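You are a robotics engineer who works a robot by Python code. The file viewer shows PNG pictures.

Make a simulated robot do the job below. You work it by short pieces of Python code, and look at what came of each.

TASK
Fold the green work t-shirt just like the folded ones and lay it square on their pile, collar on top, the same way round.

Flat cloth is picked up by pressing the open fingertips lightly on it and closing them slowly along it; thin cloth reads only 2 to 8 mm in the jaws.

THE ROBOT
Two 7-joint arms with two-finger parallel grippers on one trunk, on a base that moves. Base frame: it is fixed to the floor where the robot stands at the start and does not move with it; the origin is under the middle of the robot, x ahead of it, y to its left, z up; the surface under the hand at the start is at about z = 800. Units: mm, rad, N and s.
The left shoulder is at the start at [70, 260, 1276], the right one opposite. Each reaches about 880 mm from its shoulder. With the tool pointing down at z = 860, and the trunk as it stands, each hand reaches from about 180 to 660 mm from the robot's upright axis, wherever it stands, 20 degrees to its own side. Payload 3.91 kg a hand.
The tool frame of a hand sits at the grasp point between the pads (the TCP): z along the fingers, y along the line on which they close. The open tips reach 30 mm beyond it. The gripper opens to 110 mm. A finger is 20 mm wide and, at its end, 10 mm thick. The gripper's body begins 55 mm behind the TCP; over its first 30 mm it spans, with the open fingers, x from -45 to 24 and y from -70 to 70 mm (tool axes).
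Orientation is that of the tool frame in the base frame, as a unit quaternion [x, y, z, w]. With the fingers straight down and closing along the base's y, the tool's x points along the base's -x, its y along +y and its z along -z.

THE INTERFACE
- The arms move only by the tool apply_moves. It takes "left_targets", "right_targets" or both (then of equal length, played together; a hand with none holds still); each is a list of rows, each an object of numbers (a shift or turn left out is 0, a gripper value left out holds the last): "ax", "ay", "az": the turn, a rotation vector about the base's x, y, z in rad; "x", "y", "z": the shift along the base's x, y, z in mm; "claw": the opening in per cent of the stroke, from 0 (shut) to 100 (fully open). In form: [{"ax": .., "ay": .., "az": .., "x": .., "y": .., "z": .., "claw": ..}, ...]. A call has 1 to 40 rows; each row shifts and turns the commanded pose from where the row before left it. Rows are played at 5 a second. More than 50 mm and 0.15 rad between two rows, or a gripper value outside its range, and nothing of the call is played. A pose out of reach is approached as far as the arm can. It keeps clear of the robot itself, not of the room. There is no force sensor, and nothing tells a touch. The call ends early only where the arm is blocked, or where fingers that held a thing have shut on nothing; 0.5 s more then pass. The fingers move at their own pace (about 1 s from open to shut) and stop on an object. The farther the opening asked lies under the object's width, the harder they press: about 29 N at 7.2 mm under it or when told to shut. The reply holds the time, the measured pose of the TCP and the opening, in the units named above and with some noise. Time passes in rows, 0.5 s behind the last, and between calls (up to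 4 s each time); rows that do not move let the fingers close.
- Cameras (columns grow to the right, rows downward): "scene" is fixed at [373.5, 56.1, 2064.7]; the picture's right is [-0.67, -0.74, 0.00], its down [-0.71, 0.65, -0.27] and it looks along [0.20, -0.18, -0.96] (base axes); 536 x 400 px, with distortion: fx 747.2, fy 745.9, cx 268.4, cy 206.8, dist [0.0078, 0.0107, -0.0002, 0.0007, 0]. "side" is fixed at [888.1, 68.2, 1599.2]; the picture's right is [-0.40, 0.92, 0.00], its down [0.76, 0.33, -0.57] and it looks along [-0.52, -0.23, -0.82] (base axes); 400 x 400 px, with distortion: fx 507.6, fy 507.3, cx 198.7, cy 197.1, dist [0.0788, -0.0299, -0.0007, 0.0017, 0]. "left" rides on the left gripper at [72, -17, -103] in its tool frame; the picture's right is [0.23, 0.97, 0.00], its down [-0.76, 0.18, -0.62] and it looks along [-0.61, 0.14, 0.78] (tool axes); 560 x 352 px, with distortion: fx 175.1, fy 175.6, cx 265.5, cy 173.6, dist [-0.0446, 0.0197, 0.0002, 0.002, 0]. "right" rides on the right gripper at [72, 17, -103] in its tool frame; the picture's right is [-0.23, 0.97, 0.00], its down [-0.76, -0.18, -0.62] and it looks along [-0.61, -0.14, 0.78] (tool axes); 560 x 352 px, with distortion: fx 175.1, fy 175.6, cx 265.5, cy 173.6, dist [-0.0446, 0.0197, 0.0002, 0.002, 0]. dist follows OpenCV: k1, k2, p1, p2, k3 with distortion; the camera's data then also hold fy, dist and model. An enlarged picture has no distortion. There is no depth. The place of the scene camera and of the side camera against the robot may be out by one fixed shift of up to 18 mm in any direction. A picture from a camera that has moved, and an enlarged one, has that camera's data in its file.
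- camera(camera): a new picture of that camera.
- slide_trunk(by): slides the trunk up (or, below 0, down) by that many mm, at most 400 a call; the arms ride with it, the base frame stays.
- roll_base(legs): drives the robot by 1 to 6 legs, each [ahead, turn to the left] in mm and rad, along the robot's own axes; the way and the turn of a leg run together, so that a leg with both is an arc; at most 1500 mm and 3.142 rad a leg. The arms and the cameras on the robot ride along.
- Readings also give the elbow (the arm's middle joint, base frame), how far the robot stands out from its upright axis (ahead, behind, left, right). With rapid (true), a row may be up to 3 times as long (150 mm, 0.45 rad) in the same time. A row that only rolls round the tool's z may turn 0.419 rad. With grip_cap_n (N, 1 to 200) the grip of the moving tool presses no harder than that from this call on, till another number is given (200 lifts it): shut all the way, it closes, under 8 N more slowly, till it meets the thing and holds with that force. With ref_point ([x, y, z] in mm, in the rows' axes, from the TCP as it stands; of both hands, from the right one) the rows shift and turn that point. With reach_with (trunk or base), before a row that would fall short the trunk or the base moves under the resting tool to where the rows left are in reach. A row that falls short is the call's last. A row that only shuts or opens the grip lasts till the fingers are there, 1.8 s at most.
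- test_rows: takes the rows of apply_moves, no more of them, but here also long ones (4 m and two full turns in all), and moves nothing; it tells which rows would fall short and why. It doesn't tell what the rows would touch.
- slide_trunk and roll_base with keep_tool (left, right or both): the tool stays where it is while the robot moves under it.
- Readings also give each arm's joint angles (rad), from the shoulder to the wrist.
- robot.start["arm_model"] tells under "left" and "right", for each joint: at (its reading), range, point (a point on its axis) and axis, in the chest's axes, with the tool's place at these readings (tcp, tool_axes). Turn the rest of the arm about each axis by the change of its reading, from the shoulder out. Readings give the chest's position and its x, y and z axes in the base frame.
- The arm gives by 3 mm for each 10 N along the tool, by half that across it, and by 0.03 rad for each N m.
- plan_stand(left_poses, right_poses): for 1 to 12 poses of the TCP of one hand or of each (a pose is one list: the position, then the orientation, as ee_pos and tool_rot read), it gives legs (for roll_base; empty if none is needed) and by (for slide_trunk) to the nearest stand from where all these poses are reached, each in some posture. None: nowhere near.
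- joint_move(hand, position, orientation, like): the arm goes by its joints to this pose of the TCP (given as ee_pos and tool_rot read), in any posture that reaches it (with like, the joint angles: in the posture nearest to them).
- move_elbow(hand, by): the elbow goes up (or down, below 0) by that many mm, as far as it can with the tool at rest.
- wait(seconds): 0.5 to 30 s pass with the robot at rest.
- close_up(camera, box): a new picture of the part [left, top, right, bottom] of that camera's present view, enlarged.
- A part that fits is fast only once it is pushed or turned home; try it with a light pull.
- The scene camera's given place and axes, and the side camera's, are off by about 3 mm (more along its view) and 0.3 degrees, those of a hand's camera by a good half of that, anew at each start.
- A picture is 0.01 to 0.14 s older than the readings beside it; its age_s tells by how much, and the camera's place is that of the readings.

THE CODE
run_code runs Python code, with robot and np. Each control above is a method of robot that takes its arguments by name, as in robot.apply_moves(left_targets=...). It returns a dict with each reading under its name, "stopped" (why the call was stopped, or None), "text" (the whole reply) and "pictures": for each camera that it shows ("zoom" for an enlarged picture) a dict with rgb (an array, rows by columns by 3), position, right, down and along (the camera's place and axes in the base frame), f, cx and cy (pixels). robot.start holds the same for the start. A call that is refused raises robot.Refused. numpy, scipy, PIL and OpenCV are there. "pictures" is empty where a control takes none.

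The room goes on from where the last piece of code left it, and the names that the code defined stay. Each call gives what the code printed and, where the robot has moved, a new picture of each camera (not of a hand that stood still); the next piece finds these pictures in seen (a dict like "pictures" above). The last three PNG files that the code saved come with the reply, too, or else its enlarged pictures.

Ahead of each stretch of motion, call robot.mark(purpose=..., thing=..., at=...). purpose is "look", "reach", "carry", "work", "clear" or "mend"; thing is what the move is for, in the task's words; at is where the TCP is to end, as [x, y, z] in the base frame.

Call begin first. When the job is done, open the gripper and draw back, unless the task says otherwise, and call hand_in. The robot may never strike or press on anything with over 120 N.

Request:
begin()

```text
The code runs in /workdir/runs/start0.
t: 0.0
left_ee_pos: [313.7, 46.7, 1143.5]
left_tool_rot: [-0.001, 1.0, 0.0, 0.001]
left_grip_width: 110.0
left_joint angles: [2.267, 0.082, -1.77, 2.354, -0.97, 0.391, -2.388]
left_elbow: [365.0, 261.0, 1515.0]
right_ee_pos: [545.2, -321.6, 1072.1]
right_tool_rot: [0.0, 1.0, 0.0, 0.0]
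right_grip_width: 110.0
right_joint angles: [2.032, 0.639, -2.162, 1.71, -1.22, 0.321, 2.588]
right_elbow: [363.0, -465.0, 1402.0]
trunk travel left (down, up): [-786.0, 154.0]
robot x, y, heading: [0.7, 2.5, -0.001]
stands out: [600.0, 280.0, 340.0, 550.0]
chest position: [0.2, -0.2, 1275.5]
chest axes: [[1.0, 0.0, -0.0002], [0.0, 1.0, 0.0002], [0.0002, -0.0002, 1.0]]
at 0 s; pictures: scene, right, left, side
```

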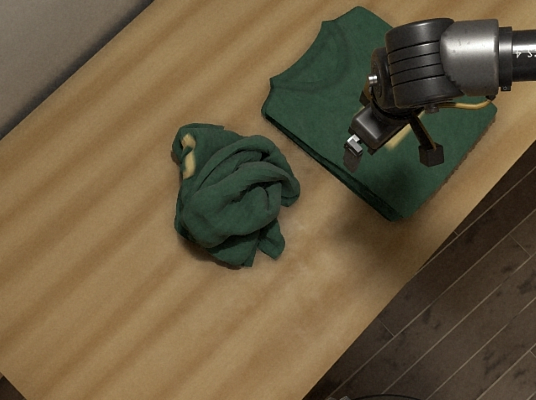

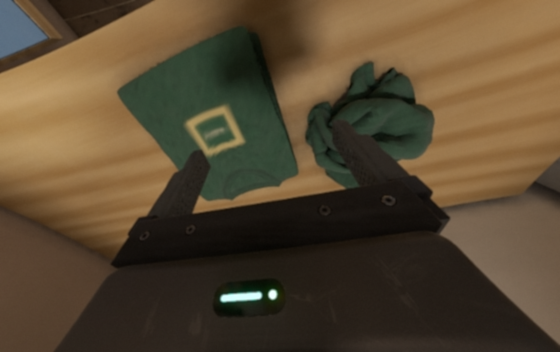

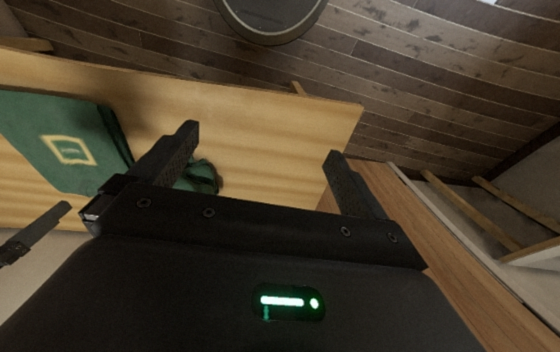

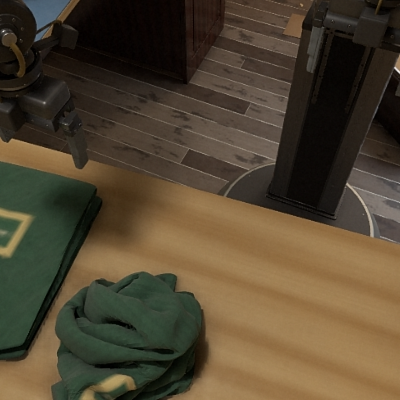

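```python
import cv2, json
from PIL import Image
print(robot.start.keys())
for k,v in robot.start['pictures'].items():
    print(k,{a:(b if a!='rgb' else b.shape) for a,b in v.items()})
print(robot.start['arm_model'])
r1=robot.close_up(camera='scene',box=[150,100,330,290])
r2=robot.close_up(camera='scene',box=[240,0,520,240])
r3=robot.close_up(camera='right',box=[100,10,320,220])
print({a:(b if a!='rgb' else b.shape) for a,b in r1['pictures']['zoom'].items()})
```

```text
dict_keys(['stopped', 'text', 't', 'left_ee_pos', 'left_tool_rot', 'left_grip_width', 'left_joint angles', 'left_elbow', 'right_ee_pos', 'right_tool_rot', 'right_grip_width', 'right_joint angles', 'right_elbow', 'trunk travel left (down, up)', 'robot x, y, heading', 'stands out', 'chest position', 'chest axes', 'pictures', 'arm_model'])
scene {'position': array([ 373.5,   56.1, 2064.7]), 'right': array([-0.6719, -0.7406,  0.    ]), 'down': array([-0.7133,  0.6471, -0.2693]), 'along': array([ 0.1995, -0.1809, -0.9631]), 'f': 747.2, 'cx': 268.4, 'cy': 206.8, 'fy': 745.9, 'dist': array([ 0.0078,  0.0107, -0.0002,  0.0007,  0.    ]), 'model': 'radial', 'age_s': 0.113, 'rgb': (400, 536, 3)}
right {'position': array([ 471.6, -304.6, 1175.8]), 'right': array([2.270e-01, 9.739e-01, 4.000e-04]), 'down': array([ 0.7624, -0.1781,  0.6221]), 'along': array([ 0.6059, -0.1409, -0.783 ]), 'f': 175.1, 'cx': 265.5, 'cy': 173.6, 'fy': 175.6, 'dist': array([-0.0446,  0.0197,  0.0002,  0.002 ,  0.    ]), 'model': 'radial', 'age_s': 0.048, 'rgb': (352, 560, 3)}
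left {'position': array([ 240.2,   30.1, 1247.6]), 'right': array([-2.292e-01,  9.734e-01, -2.000e-04]), 'down': array([0.7607, 0.1792, 0.6239]), 'along': array([ 0.6073,  0.1429, -0.7815]), 'f': 175.1, 'cx': 265.5, 'cy': 173.6, 'fy': 175.6, 'dist': array([-0.0446,  0.0197,  0.0002,  0.002 ,  0.    ]), 'model': 'radial', 'age_s': 0.028, 'rgb': (352, 560, 3)}
side {'position': array([ 888.1,   68.2, 1599.2]), 'right': array([-0.4001,  0.9165,  0.    ]), 'down': array([ 0.7559,  0.33  , -0.5655]), 'along': array([-0.5182, -0.2263, -0.8248]), 'f': 507.6, 'cx': 198.7, 'cy': 197.1, 'fy': 507.3, 'dist': array([ 0.0788, -0.0299, -0.0007,  0.0017,  0.    ]), 'model': 'radial', 'age_s': 0.053, 'rgb': (400, 400, 3)}
{'left': {'at': [2.26771, 0.08221, -1.76907, 2.35515, -0.97058, 0.39095, -2.38691], 'range': [[-1.15192, 2.96706], [-0.40143, 2.56563], [-2.56563, 2.56563], [0.03491, 2.51327], [-1.46608, 1.46608], [-2.00713, 2.00713], [-3.00197, 3.00197]], 'point': [[69.8, 188.0, 0.1], [69.8, 260.4, 0.0], [156.5, 269.7, 72.7], [364.8, 261.1, 239.0], [291.3, 67.6, 129.7], [313.0, 47.3, 58.1], [313.1, 47.2, 3.1]], 'axis': [[0.0, -1.0, 0.0002], [-0.6419, 0.0001, 0.7668], [-0.7642, -0.0822, -0.6397], [0.6169, 0.1962, -0.7622], [-0.6738, 0.632, -0.3828], [0.684, 0.7295, 0.0004], [-0.0016, 0.001, 1.0]], 'slides': [False, False, False, False, False, False, False], 'tcp': [313.3, 47.1, -131.9], 'tool_axes': [[-1.0, -0.0015, -0.0016], [-0.0015, 1.0, -0.001], [0.0016, -0.001, -1.0]]}, 'right': {'at': [2.03139, 0.63931, -2.16264, 1.70972, -1.22033, 0.32027, 2.5885], 'range': [[-1.15192, 2.96706], [-0.40143, 2.56563], [-2.56563, 2.56563], [0.03491, 2.51327], [-1.46608, 1.46608], [-2.00713, 2.00713], [-3.00197, 3.00197]], 'point': [[69.8, -187.6, 0.1], [69.8, -259.9, 0.1], [151.4, -327.7, 40.6], [363.2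, -465.0, 126.5], [524.1, -308.3, 60.5], [544.9, -321.2, -13.0], [544.9, -321.2, -68.0]], 'axis': [[0.0, -1.0, 0.0002], [0.4447, -0.0001, -0.8957], [0.7188, -0.5966, 0.357], [-0.0709, 0.4479, 0.8913], [0.8076, -0.4987, 0.3148], [0.5255, 0.8508, -0.0005], [-0.0004, -0.0004, -1.0]], 'slides': [False, False, False, False, False, False, False], 'tcp': [544.8, -321.2, -203.0], 'tool_axes': [[-1.0, 0.0003, 0.0004], [0.0003, 1.0, -0.0004], [-0.0004, -0.0004, -1.0]]}}
{'position': array([ 373.5,   56.1, 2064.7]), 'right': array([-0.6719, -0.7406,  0.    ]), 'down': array([-0.7133,  0.6471, -0.2693]), 'along': array([ 0.1995, -0.1809, -0.9631]), 'f': 1553.0, 'cx': 326.9, 'cy': 222.2, 'age_s': 0.113, 'rgb': (396, 536, 3)}
at 0 s; pictures: 002_zoom.png, 003_zoom.png, 004_zoom.png
```

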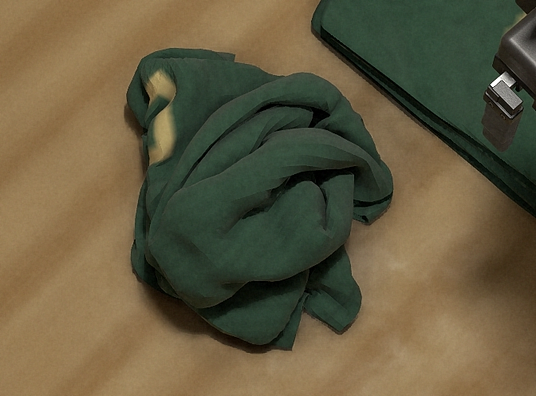

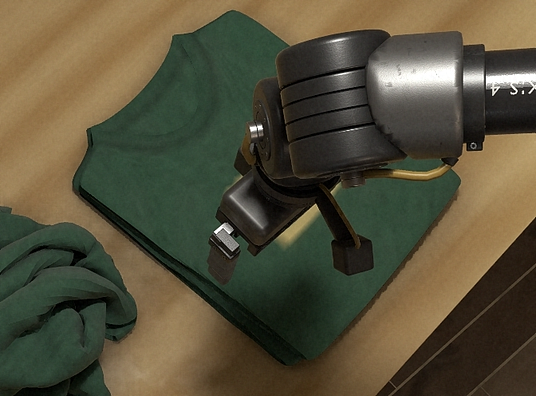

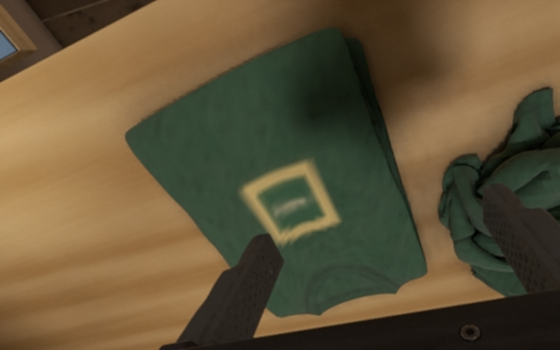

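```python
import cv2, json
from PIL import Image, ImageDraw
def proj(cam,P):
    P=np.asarray(P,float); d=P-np.asarray(cam['position'])
    X=d@np.asarray(cam['right']);Y=d@np.asarray(cam['down']);Z=d@np.asarray(cam['along'])
    Z=np.where(Z>1,Z,np.nan)
    x=X/Z;y=Y/Z
    if 'dist' in cam and cam['dist'] is not None:
        k1,k2,p1,p2,k3=cam['dist']; r2=x*x+y*y
        rad=1+k1*r2+k2*r2*r2+k3*r2**3
        x,y=x*rad+2*p1*x*y+p2*(r2+2*x*x), y*rad+p1*(r2+2*y*y)+2*p2*x*y
    return np.stack([cam['f']*x+cam['cx'],cam.get('fy',cam['f'])*y+cam['cy']],-1)
def ray(cam,uv):
    K=np.array([[cam['f'],0,cam['cx']],[0,cam.get('fy',cam['f']),cam['cy']],[0,0,1.]])
    D=np.array(cam.get('dist',np.zeros(5)),float)
    p=cv2.undistortPointsIter(np.array([[uv]],float),K,D,None,None,(3,100,1e-9))[0,0]
    d=p[0]*np.asarray(cam['right'])+p[1]*np.asarray(cam['down'])+np.asarray(cam['along'])
    return np.asarray(cam['position'],float),d/np.linalg.norm(d)
def hit(cam,uv,z=800):
    o,d=ray(cam,uv); return o+d*(z-o[2])/d[2]
def tri(obs):
    A=np.zeros((3,3));b=np.zeros(3)
    rs=[ray(c,uv) for c,uv in obs]
    for o,d in rs:
        M=np.eye(3)-np.outer(d,d);A+=M;b+=M@o
    P=np.linalg.solve(A,b)
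    return P,[round(float(np.linalg.norm(np.cross(P-o,d))),1) for o,d in rs]
def ortho(cam,z=800,xr=(200,1100),yr=(-700,600),s=1.0,grid=100,gain=1.0):
    # up = +x, left = +y
    xs=np.arange(xr[1],xr[0],-1/s); ys=np.arange(yr[1],yr[0],-1/s)
    Y,X=np.meshgrid(ys,xs)
    uv=proj(cam,np.stack([X,Y,np.full_like(X,z)],-1))
    uv=np.nan_to_num(uv,nan=-10).astype(np.float32)
    im=cv2.remap(np.ascontiguousarray(cam['rgb']),uv[...,0],uv[...,1],cv2.INTER_CUBIC)
    im=np.clip(im*float(gain),0,255).astype(np.uint8)
    if grid: im=addgrid(im,xr,yr,s,grid)
    return im
def addgrid(im,xr,yr,s,grid):
    ov=im.copy()
    for x in range(int(np.ceil(xr[0]/grid)*grid),xr[1],grid):
        v=int(round((xr[1]-x)*s)); cv2.line(ov,(0,v),(im.shape[1],v),(255,255,255),1)
    for y in range(int(np.ceil(yr[0]/grid)*grid),yr[1],grid):
        u=int(round((yr[1]-y)*s)); cv2.line(ov,(u,0),(u,im.shape[0]),(255,255,255),1)
    im=cv2.addWeighted(ov,0.25,im,0.75,0)
    for x in range(int(np.ceil(xr[0]/grid)*grid),xr[1],grid):
        v=int(round((xr[1]-x)*s)); cv2.putText(im,str(x),(2,v-2),0,0.4,(255,255,0),1)
    for y in range(int(np.ceil(yr[0]/grid)*grid),yr[1],grid):
        u=int(round((yr[1]-y)*s)); cv2.putText(im,str(y),(u+2,12),0,0.4,(255,255,0),1)
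    return im
def save(im,n): Image.fromarray(im).save(n)
S=robot.start['pictures']
save(ortho(S['scene'],s=0.8),'a.png');save(ortho(S['side'],s=0.8),'b.png');save(ortho(S['right'],s=0.8),'c.png')
```

```text
at 0 s; pictures: a.png, b.png, c.png
```

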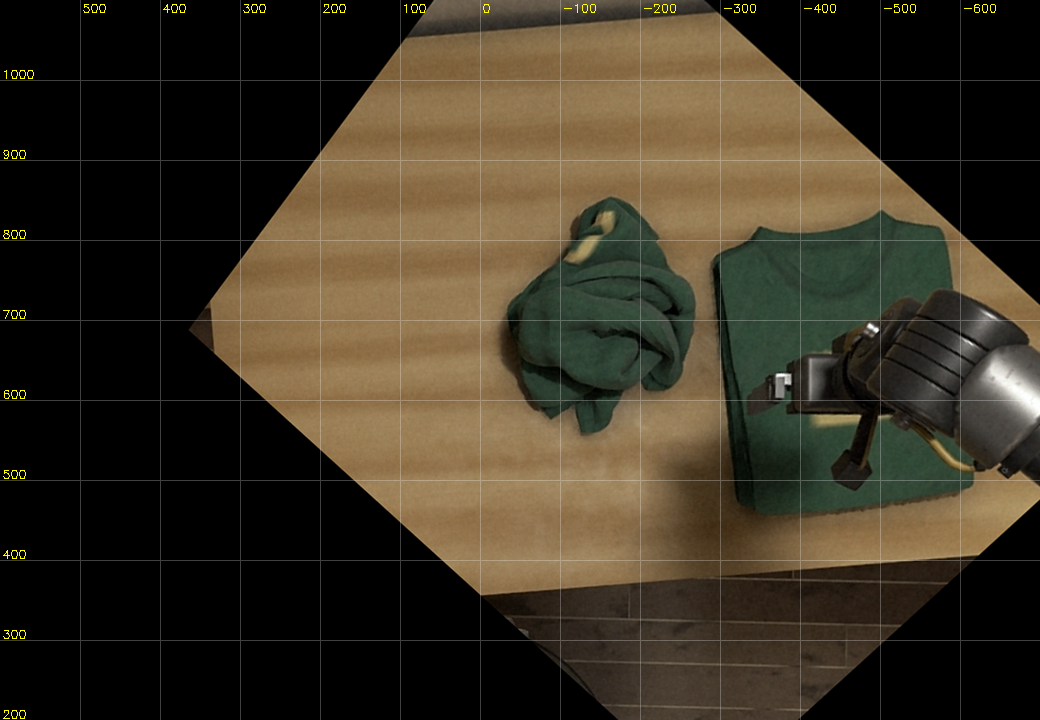

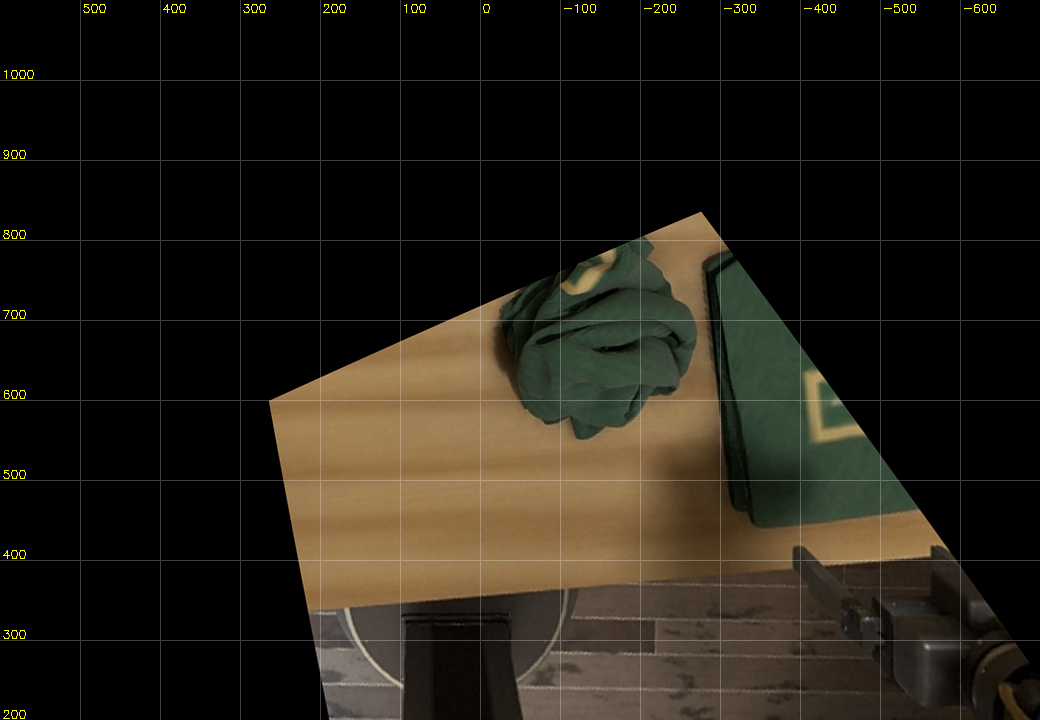

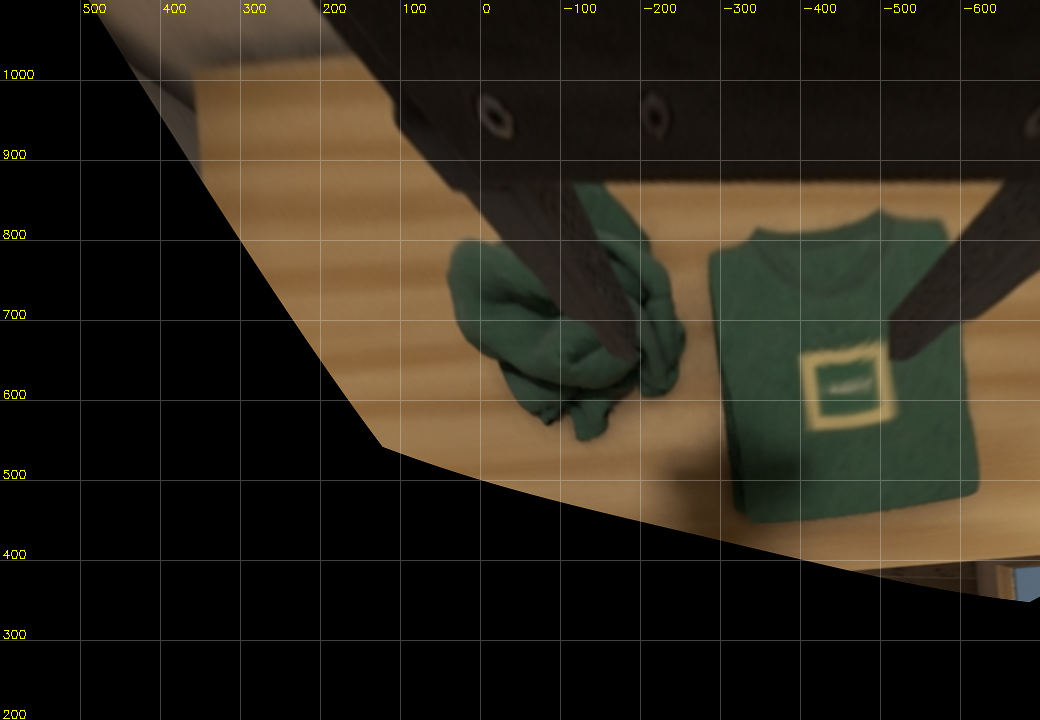

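```python
def zoom(cam,box,name=None,gain=1.6,up=1.6):
    z=robot.close_up(camera=cam,box=[int(b) for b in box])['pictures']['zoom']
    if name:
        im=np.clip((z['rgb']/255.)**0.8*gain*255,0,255).astype(np.uint8)
        im=cv2.resize(im,None,fx=up,fy=up,interpolation=cv2.INTER_CUBIC); save(im,name)
    return z
z1=zoom('scene',[165,115,305,275],'a.png',up=2.2)
z2=zoom('side',[45,255,215,400],'b.png',up=2.2)
z3=zoom('side',[0,150,130,380],'c.png',up=2.2)
```

```text
at 0 s; pictures: a.png, b.png, c.png
```

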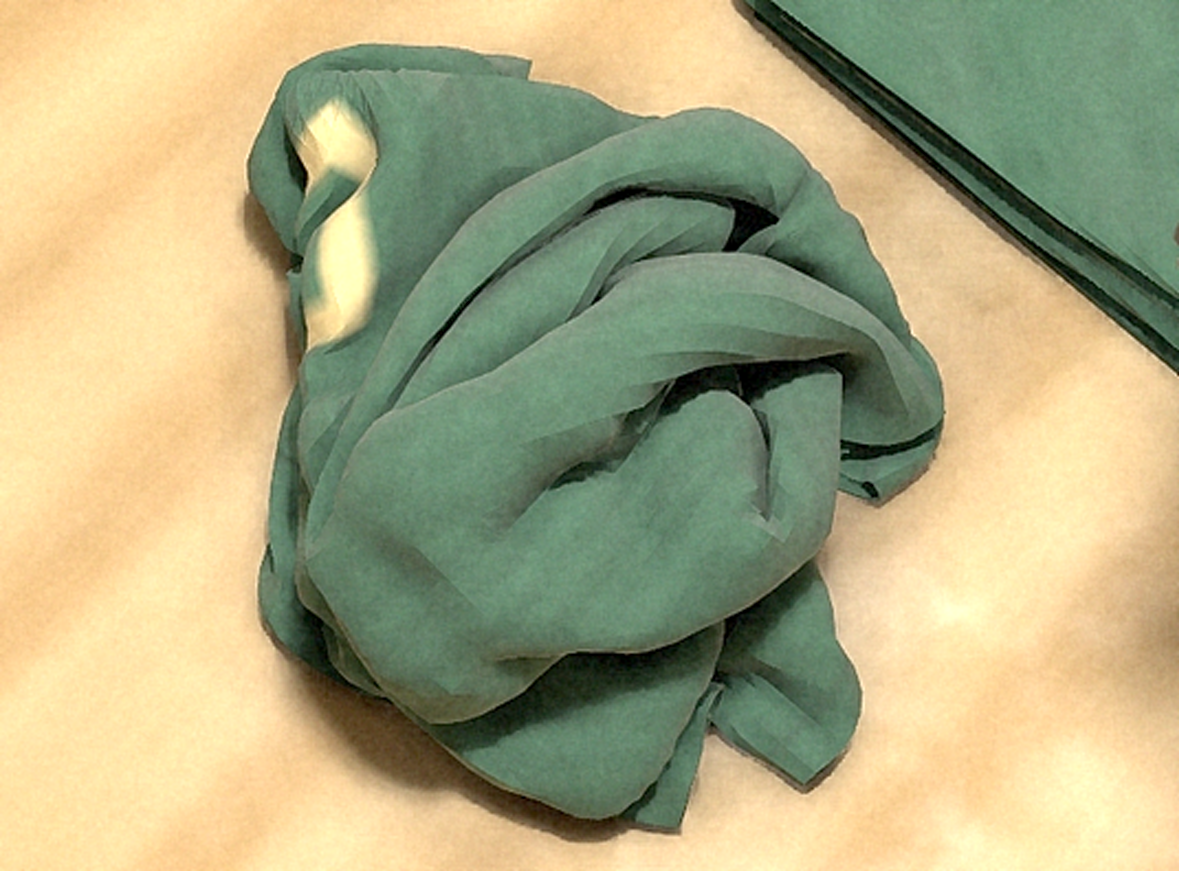

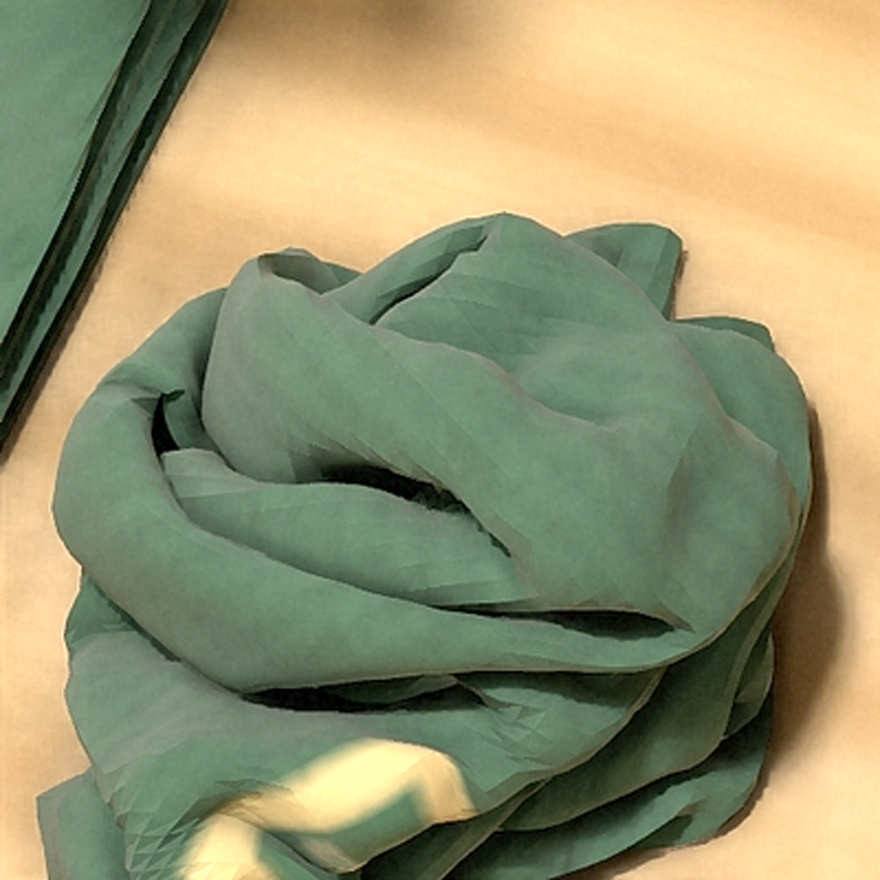

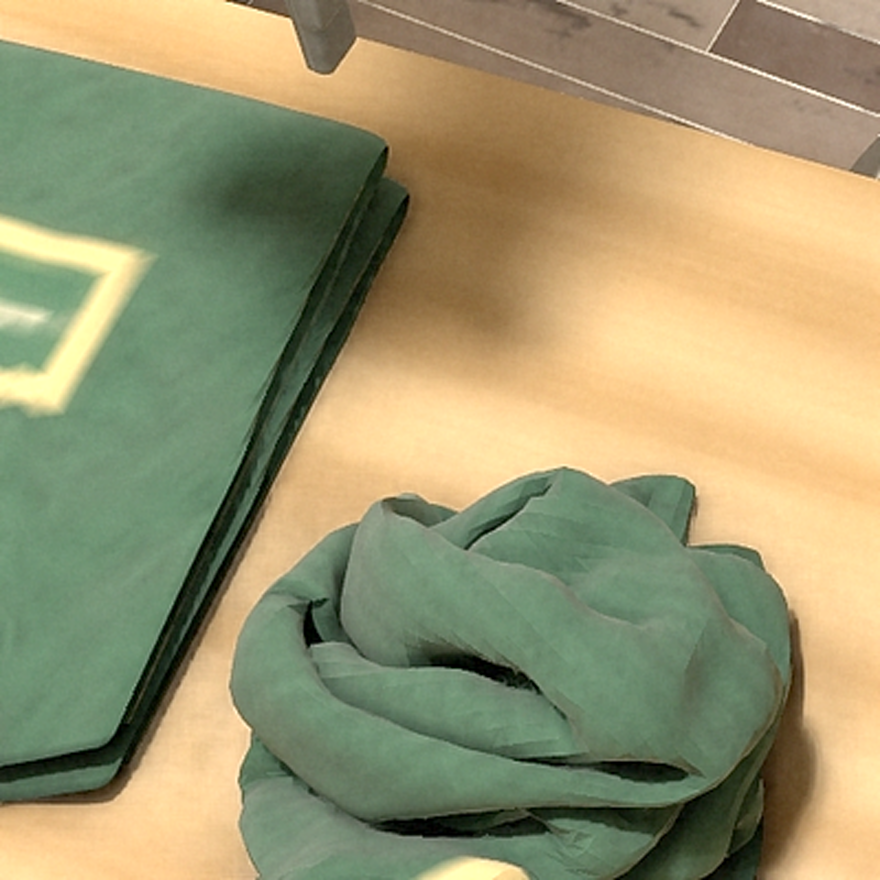

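```python
z4=zoom('scene',[255,60,415,230],'a.png',up=2.2)
z5=zoom('right',[290,50,450,200],'b.png',up=1.6,gain=1.3)
save(ortho(S['left'],xr=(200,1200),yr=(-1000,600),s=0.6),'c.png')
```

```text
at 0 s; pictures: a.png, b.png, c.png
```

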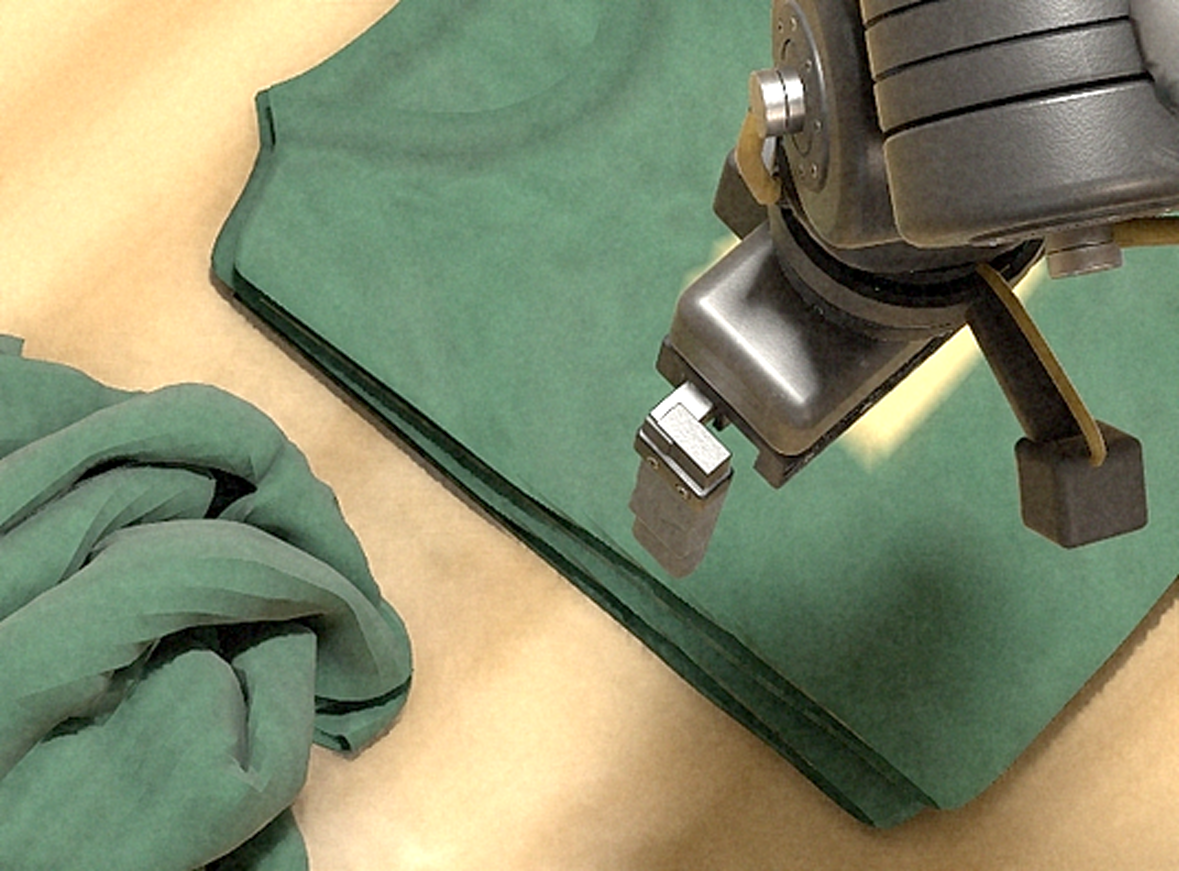

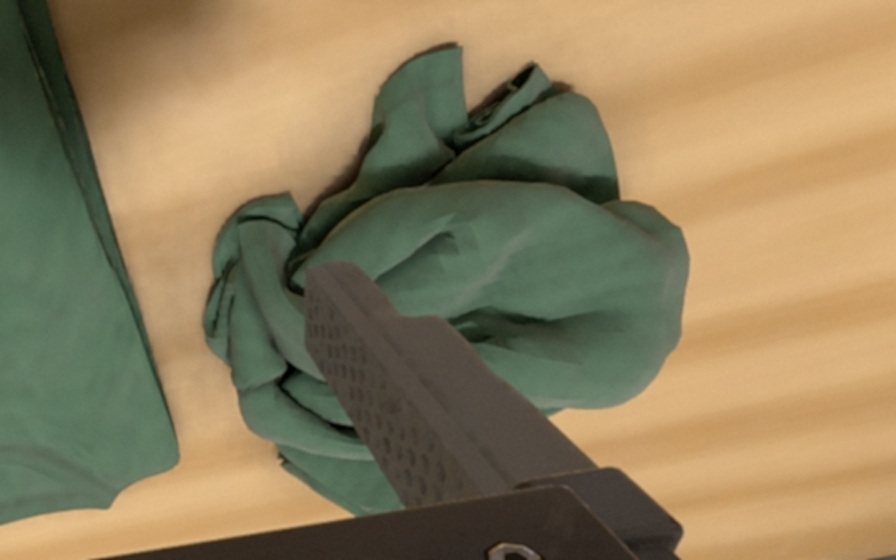

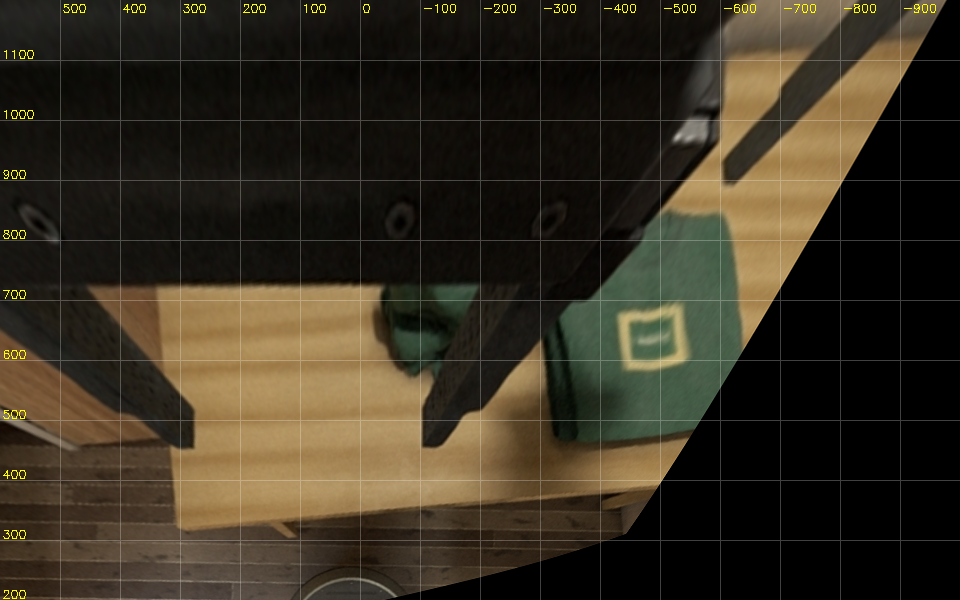

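```python
z1=zoom('scene',[215,205,305,272],'a.png',up=2.2,gain=1.9)
z2=zoom('scene',[165,115,255,182],'b.png',up=2.2,gain=1.9)
z3=zoom('right',[320,55,414,114],'c.png',up=2.2,gain=1.8)
```

```text
at 0 s; pictures: a.png, b.png, c.png
```

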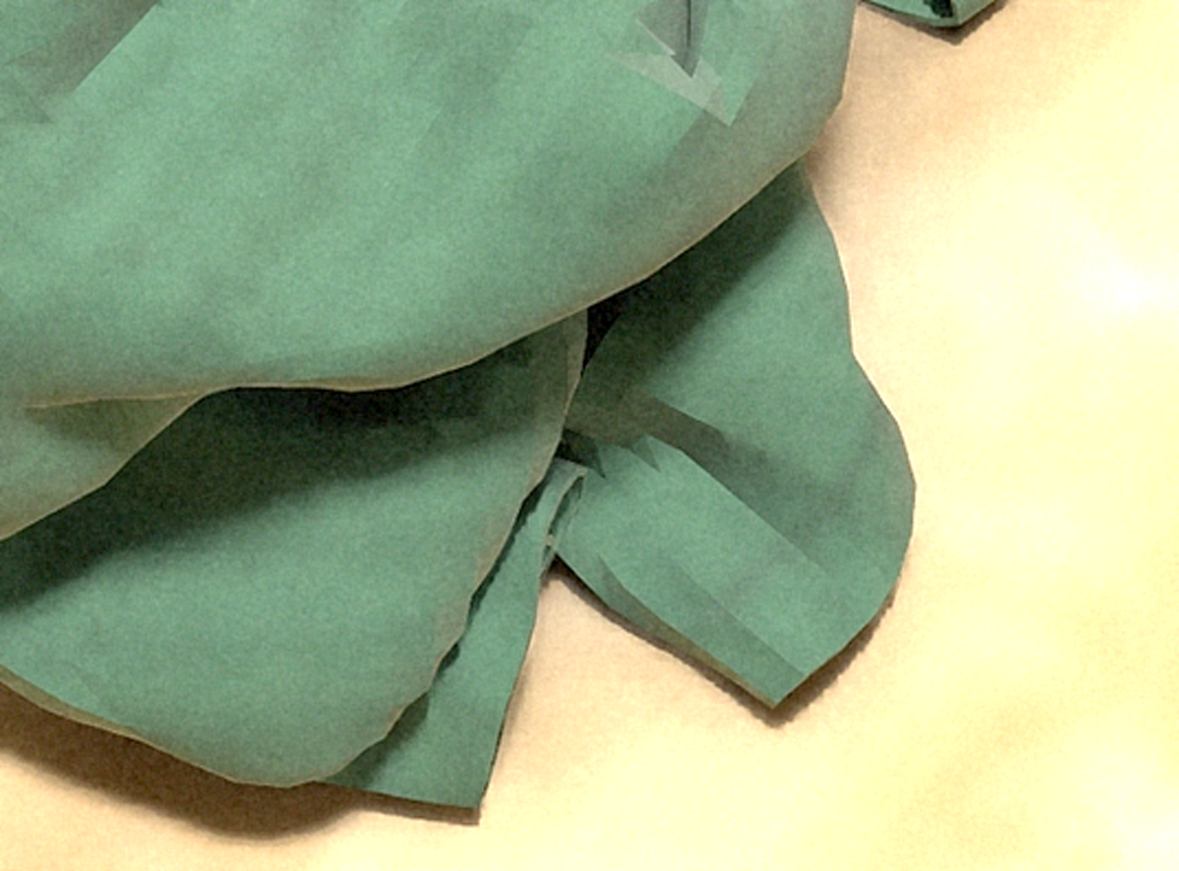

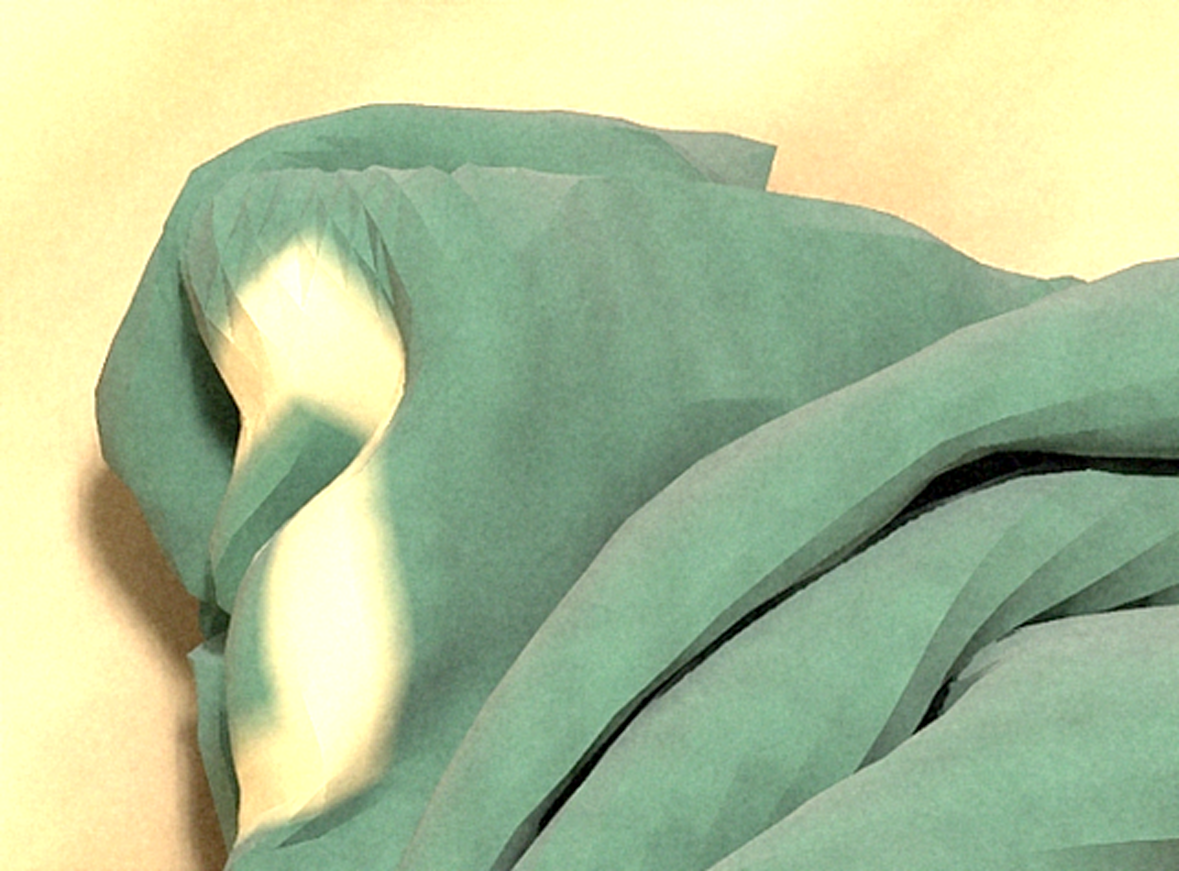

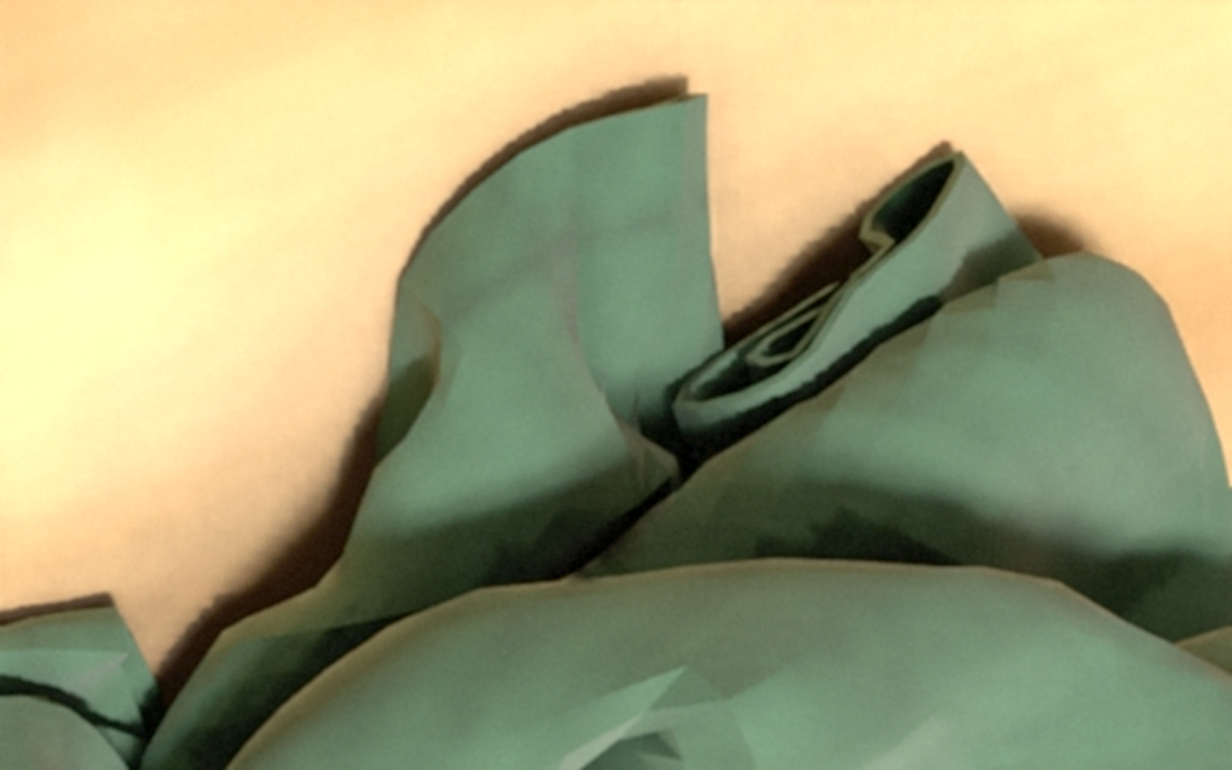

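```python
z1=zoom('left',[155,140,249,199],'a.png',up=2.0,gain=1.9)
z2=zoom('right',[290,95,384,190],'b.png',up=2.2,gain=1.9)
z3=zoom('left',[280,80,560,352],'c.png',up=2.2,gain=1.1)
```

```text
at 0 s; pictures: a.png, b.png, c.png
```

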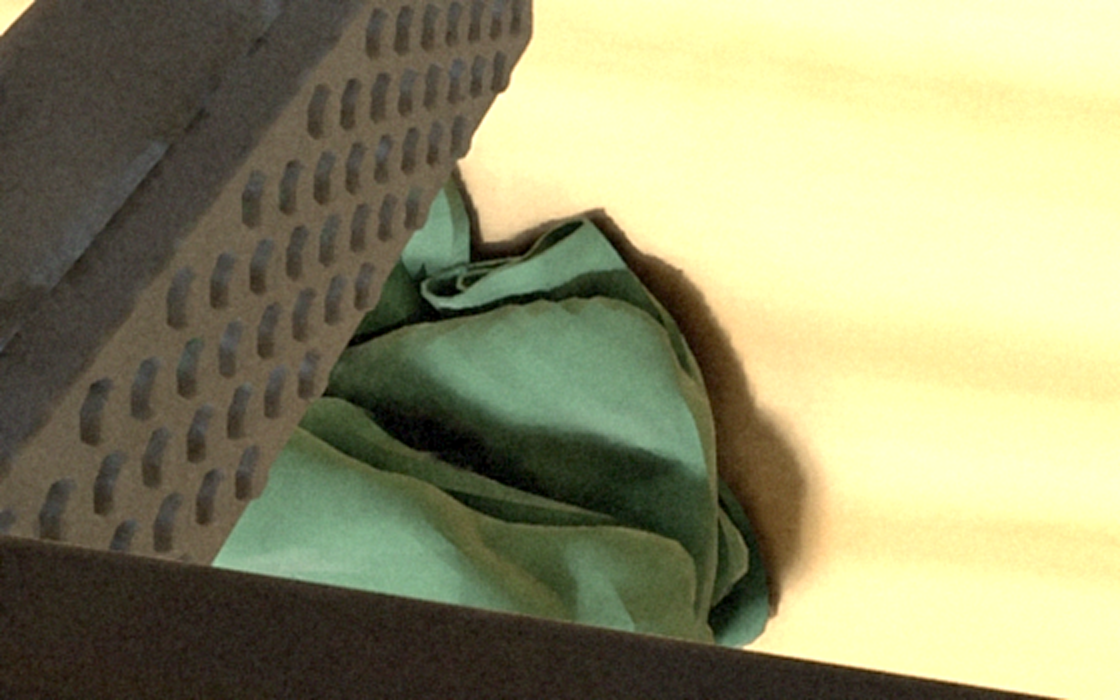

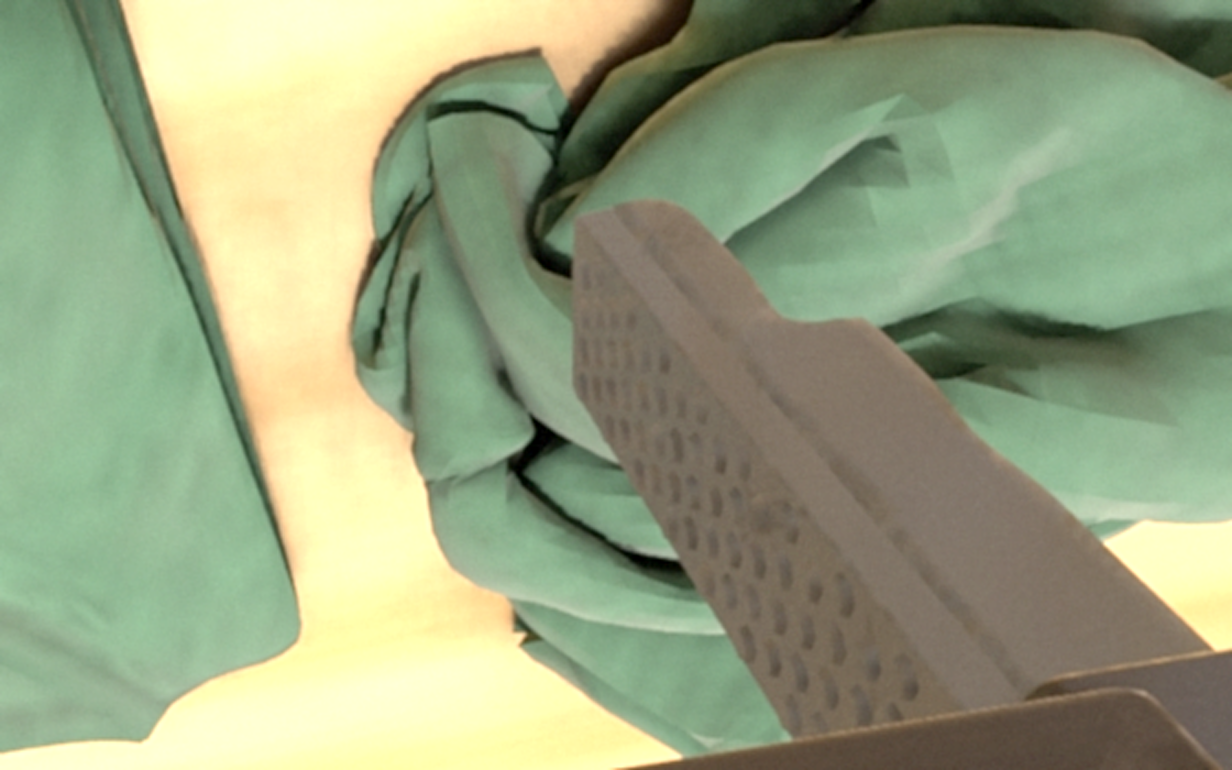

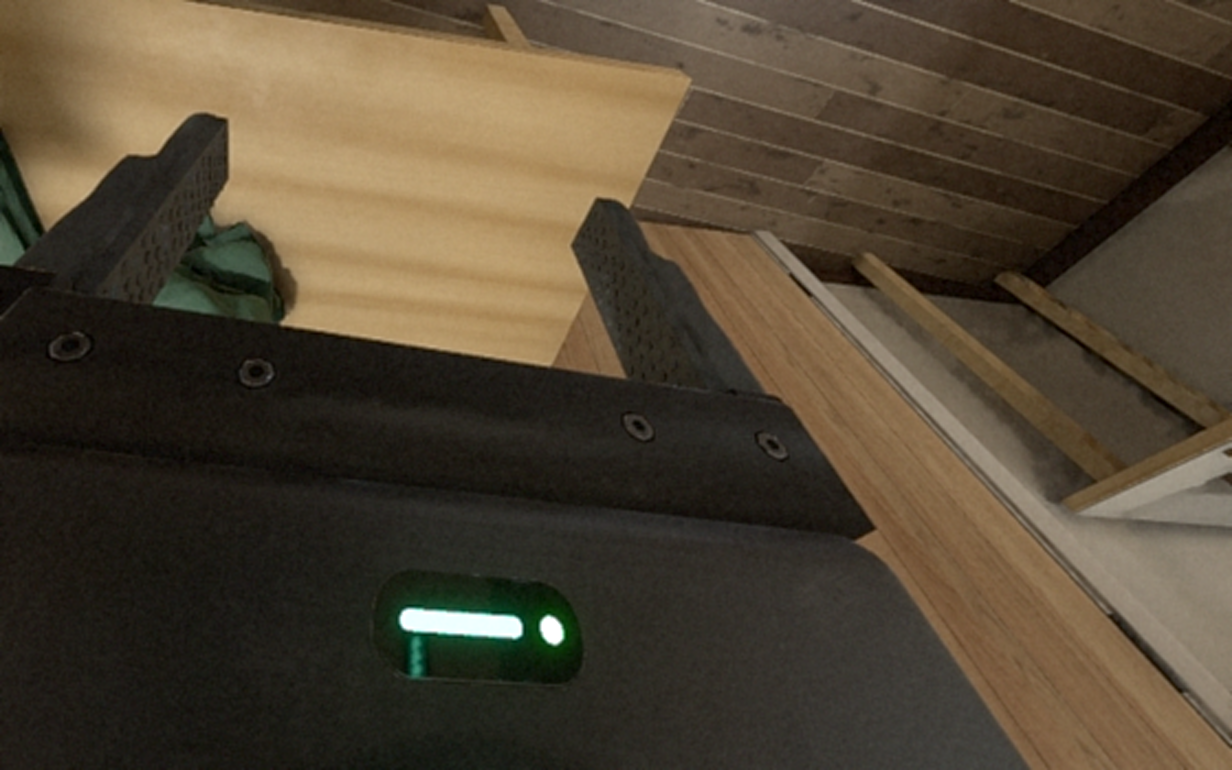

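```python
zr=zoom('right',[320,55,414,114]); zs=zoom('scene',[215,205,305,272]); zl=zoom('left',[155,140,249,199]); zd=zoom('side',[45,255,215,400])
def o(z,u,v,up): return (z,((u+.5)/up-.5,(v+.5)/up-.5))
A=[o(zr,707,95,2.2),o(zs,776,708,2.2),o(zd,682,236,2.2)]
B=[o(zr,961,151,2.2),o(zs,479,807,2.2),o(zl,588,218,2.0)]
print('A',tri(A),tri(A[:2]),tri(A[1:]))
print('B',tri(B),tri([B[0],B[2]]),tri(B[:2]))
print('shadow B',tri([o(zr,946,141,2.2),o(zl,602,208,2.0)]),hit(*o(zs,479,824,2.2)),hit(*o(zr,946,141,2.2)),hit(*o(zl,602,208,2.0)))
print('shadow A',hit(*o(zs,778,726,2.2)),hit(*o(zr,686,74,2.2)))
for p in [(707,95),(570,128),(400,285),(380,450),(722,345),(680,400),(870,215)]: print(p,hit(*o(zr,*p,2.2),z=806).round())
# arm model
from scipy.spatial.transform import Rotation as Rot
from scipy.optimize import least_squares
AM=robot.start['arm_model']
def fk(hand,q):
    m=AM[hand]; R=np.eye(3); t=np.zeros(3); pts=[]
    for i in range(7):
        p=np.array(m['point'][i]); a=np.array(m['axis'][i]); a=a/np.linalg.norm(a)
        pts.append(R@p+t)
        Ri=Rot.from_rotvec(a*(q[i]-m['at'][i])).as_matrix()
        t=R@(p-Ri@p)+t; R=R@Ri
    return R@np.array(m['tcp'])+t, R@np.array(m['tool_axes']).T, np.array(pts)
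for h in ('left','right'): print(h,fk(h,np.zeros(7))[0].round(),fk(h,np.zeros(7))[2].round())
print(robot.test_rows(right_targets=[dict(x=30,y=180,z=-240)])['text'])
```

```text
A (array([ 554.29843367, -121.38456678,  805.89520228]), [3.1, 4.7, 2.8]) (array([ 553.61801006, -123.60113186,  810.69290531]), [3.4, 3.4]) (array([ 556.49203643, -120.76267918,  810.56934474]), [3.3, 3.3])
B (array([569.9280121 , -85.66640436, 805.54706529]), [3.5, 4.5, 1.3]) (array([566.54132705, -85.30234483, 807.4218043 ]), [0.4, 0.4]) (array([570.0523131 , -85.95971905, 807.86787376]), [3.9, 3.9])
shadow B (array([566.74007634, -83.5988199 , 801.06235909]), [0.8, 0.8]) [573.49891267 -85.92350965 800.        ] [566.28207396 -83.55377892 800.        ] [568.42367869 -83.60189963 800.        ]
shadow A [ 556.66145327 -124.13588999  800.        ] [ 549.05640947 -121.51831509  800.        ]
(707, 95) [ 551. -121.  806.]
(570, 128) [ 551. -140.  806.]
(400, 285) [ 566. -162.  806.]
(380, 450) [ 589. -163.  806.]
(722, 345) [ 585. -114.  806.]
(680, 400) [ 592. -119.  806.]
(870, 215) [572. -96. 806.]
left [  70.  260. -878.] [[  70.  188.    0.]
 [  70.  260.    0.]
 [  70.  260. -113.]
 [ 101.  260. -378.]
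 [  70.  260. -610.]
 [  70.  260. -688.]
 [  70.  260. -743.]]
right [  70. -260. -878.] [[  70. -188.    0.]
 [  70. -260.    0.]
 [  70. -260. -113.]
 [ 101. -260. -378.]
 [  70. -260. -610.]
 [  70. -260. -688.]
 [  70. -260. -743.]]
every row is in reach
at 0 s; pictures: scene, side, 017_zoom.png, 018_zoom.png, 019_zoom.png
```

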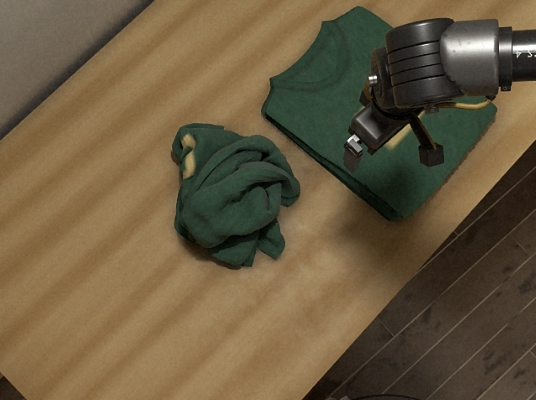

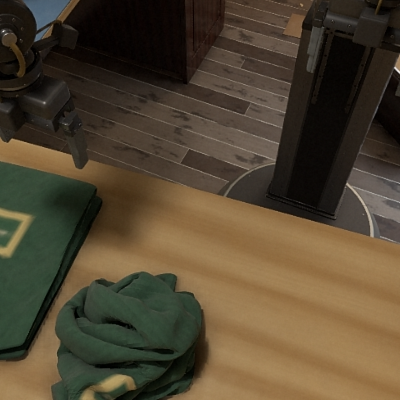

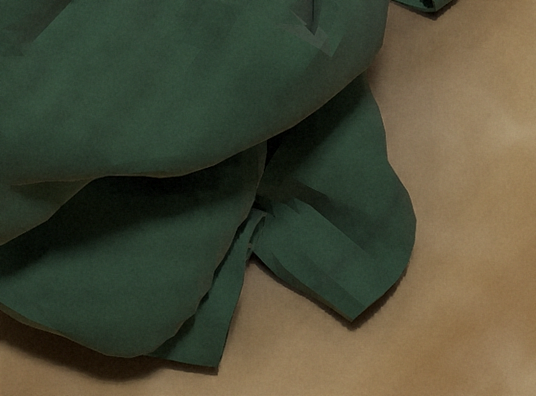

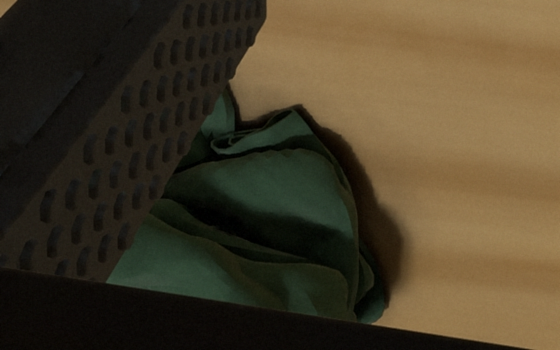

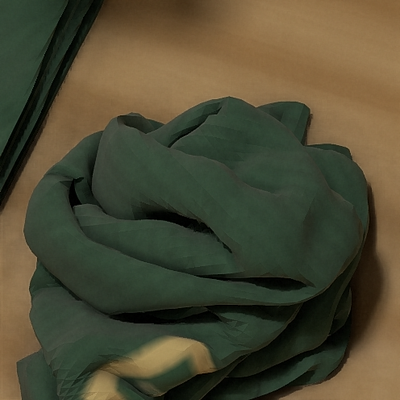

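```python
from scipy.spatial.transform import Slerp
R0=Rot.from_matrix(np.diag([-1.,1,-1]))
def ori(yaw=0,fwd=0,left=0,spin=0):
    # spin about tool axis (deg, ccw from above), then lean the fingers forward / left, then yaw
    lean=Rot.from_rotvec(np.radians([left,-fwd,0]))
    return Rot.from_euler('z',yaw,degrees=True)*lean*Rot.from_euler('z',spin,degrees=True)*R0
last=robot.start
CMD={h:[np.array(last[h+'_ee_pos'],float),Rot.from_quat(last[h+'_tool_rot']),100.] for h in('left','right')}
def sync(r,hands=('left','right')):
    for h in hands:
        CMD[h][0]=np.array(r[h+'_ee_pos'],float);CMD[h][1]=Rot.from_quat(r[h+'_tool_rot'])
def plan(L=None,R=None,step=45,astep=0.14,n=None):
    # L,R: lists of waypoints (pos,rot,claw); None entries keep the last value
    W={'left':L,'right':R}; hs=[h for h in W if W[h]]
    cur={h:list(CMD[h]) for h in hs}; rows={h:[] for h in hs}
    K=max(len(W[h]) for h in hs)
    for k in range(K):
        nx={}
        for h in hs:
            w=W[h][k] if k<len(W[h]) and W[h][k] is not None else (None,None,None)
            w=tuple(w)+(None,)*(3-len(w))
            nx[h]=[np.array(w[0],float) if w[0] is not None else cur[h][0], w[1] if w[1] is not None else cur[h][1], w[2] if w[2] is not None else cur[h][2]]
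        st=step[k] if isinstance(step,(list,tuple)) else step
        N=max([1]+[int(np.ceil(max(np.linalg.norm(nx[h][0]-cur[h][0])/st,(nx[h][1]*cur[h][1].inv()).magnitude()/astep)-1e-6)) for h in hs])
        if n is not None and n[k]: N=max(N,n[k])
        for h in hs:
            d=(nx[h][0]-cur[h][0])/N; rv=(nx[h][1]*cur[h][1].inv()).as_rotvec()/N
            for i in range(N):
                rows[h].append(dict(x=float(d[0]),y=float(d[1]),z=float(d[2]),ax=float(rv[0]),ay=float(rv[1]),az=float(rv[2]),claw=float(cur[h][2]+(nx[h][2]-cur[h][2])*(i+1)/N)))
            cur[h]=nx[h]
    return rows,cur
def show(r):
    for h in('left','right'):
        Rm=Rot.from_quat(r[h+'_tool_rot'])
        print(h,np.round(r[h+'_ee_pos'],1),'err',np.round(np.array(r[h+'_ee_pos'])-CMD[h][0],1),'aerr %.3f'%(Rm*CMD[h][1].inv()).magnitude(),'w',r[h+'_grip_width'],'q',r[h+'_joint angles'],'elb',r[h+'_elbow'])
    print('t',r['t'],'stopped',r['stopped'],'base',r['robot x, y, heading'],'chest z',r['chest position'][2])
def test(L=None,R=None,**k):
    rows,cur=plan(L,R,**k); N=len(next(iter(rows.values())))
    if N>40: rows,cur=plan(L,R,step=200,astep=0.6)
    print(N,'rows:',robot.test_rows(**{h+'_targets':rows[h] for h in rows})['text'])
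def go(L=None,R=None,step=45,astep=0.14,n=None,quiet=False,**kw):
    global last
    rows,cur=plan(L,R,step,astep,n); N=len(next(iter(rows.values())))
    for i in range(0,N,40):
        r=robot.apply_moves(**{h+'_targets':rows[h][i:i+40] for h in rows},**kw); last=r
        if r['stopped']: break
    for h in rows: CMD[h]=list(cur[h])
    if not quiet or r['stopped']: show(r)
    bad=r['stopped'] or any(np.linalg.norm(np.array(r[h+'_ee_pos'])-CMD[h][0])>10 for h in rows)
    if bad:
        print(r['text']); sync(r,list(rows)); raise RuntimeError('fell short')
    return r
test(R=[((566,-141,900),ori(),62),((566,-141,829),None,None),((560,-100,1100),ori(fwd=10)),((560,-60,1550),ori(yaw=35,fwd=70))])
test(R=[((566,-141,900),ori(),62),((566,-141,829),None,None),((560,-100,1100),ori(fwd=10)),((560,-60,1700),ori(yaw=35,fwd=80))])
```

```text
26 rows: every row is in reach
29 rows: every row is in reach
at 0 s; pictures: scene, side
```

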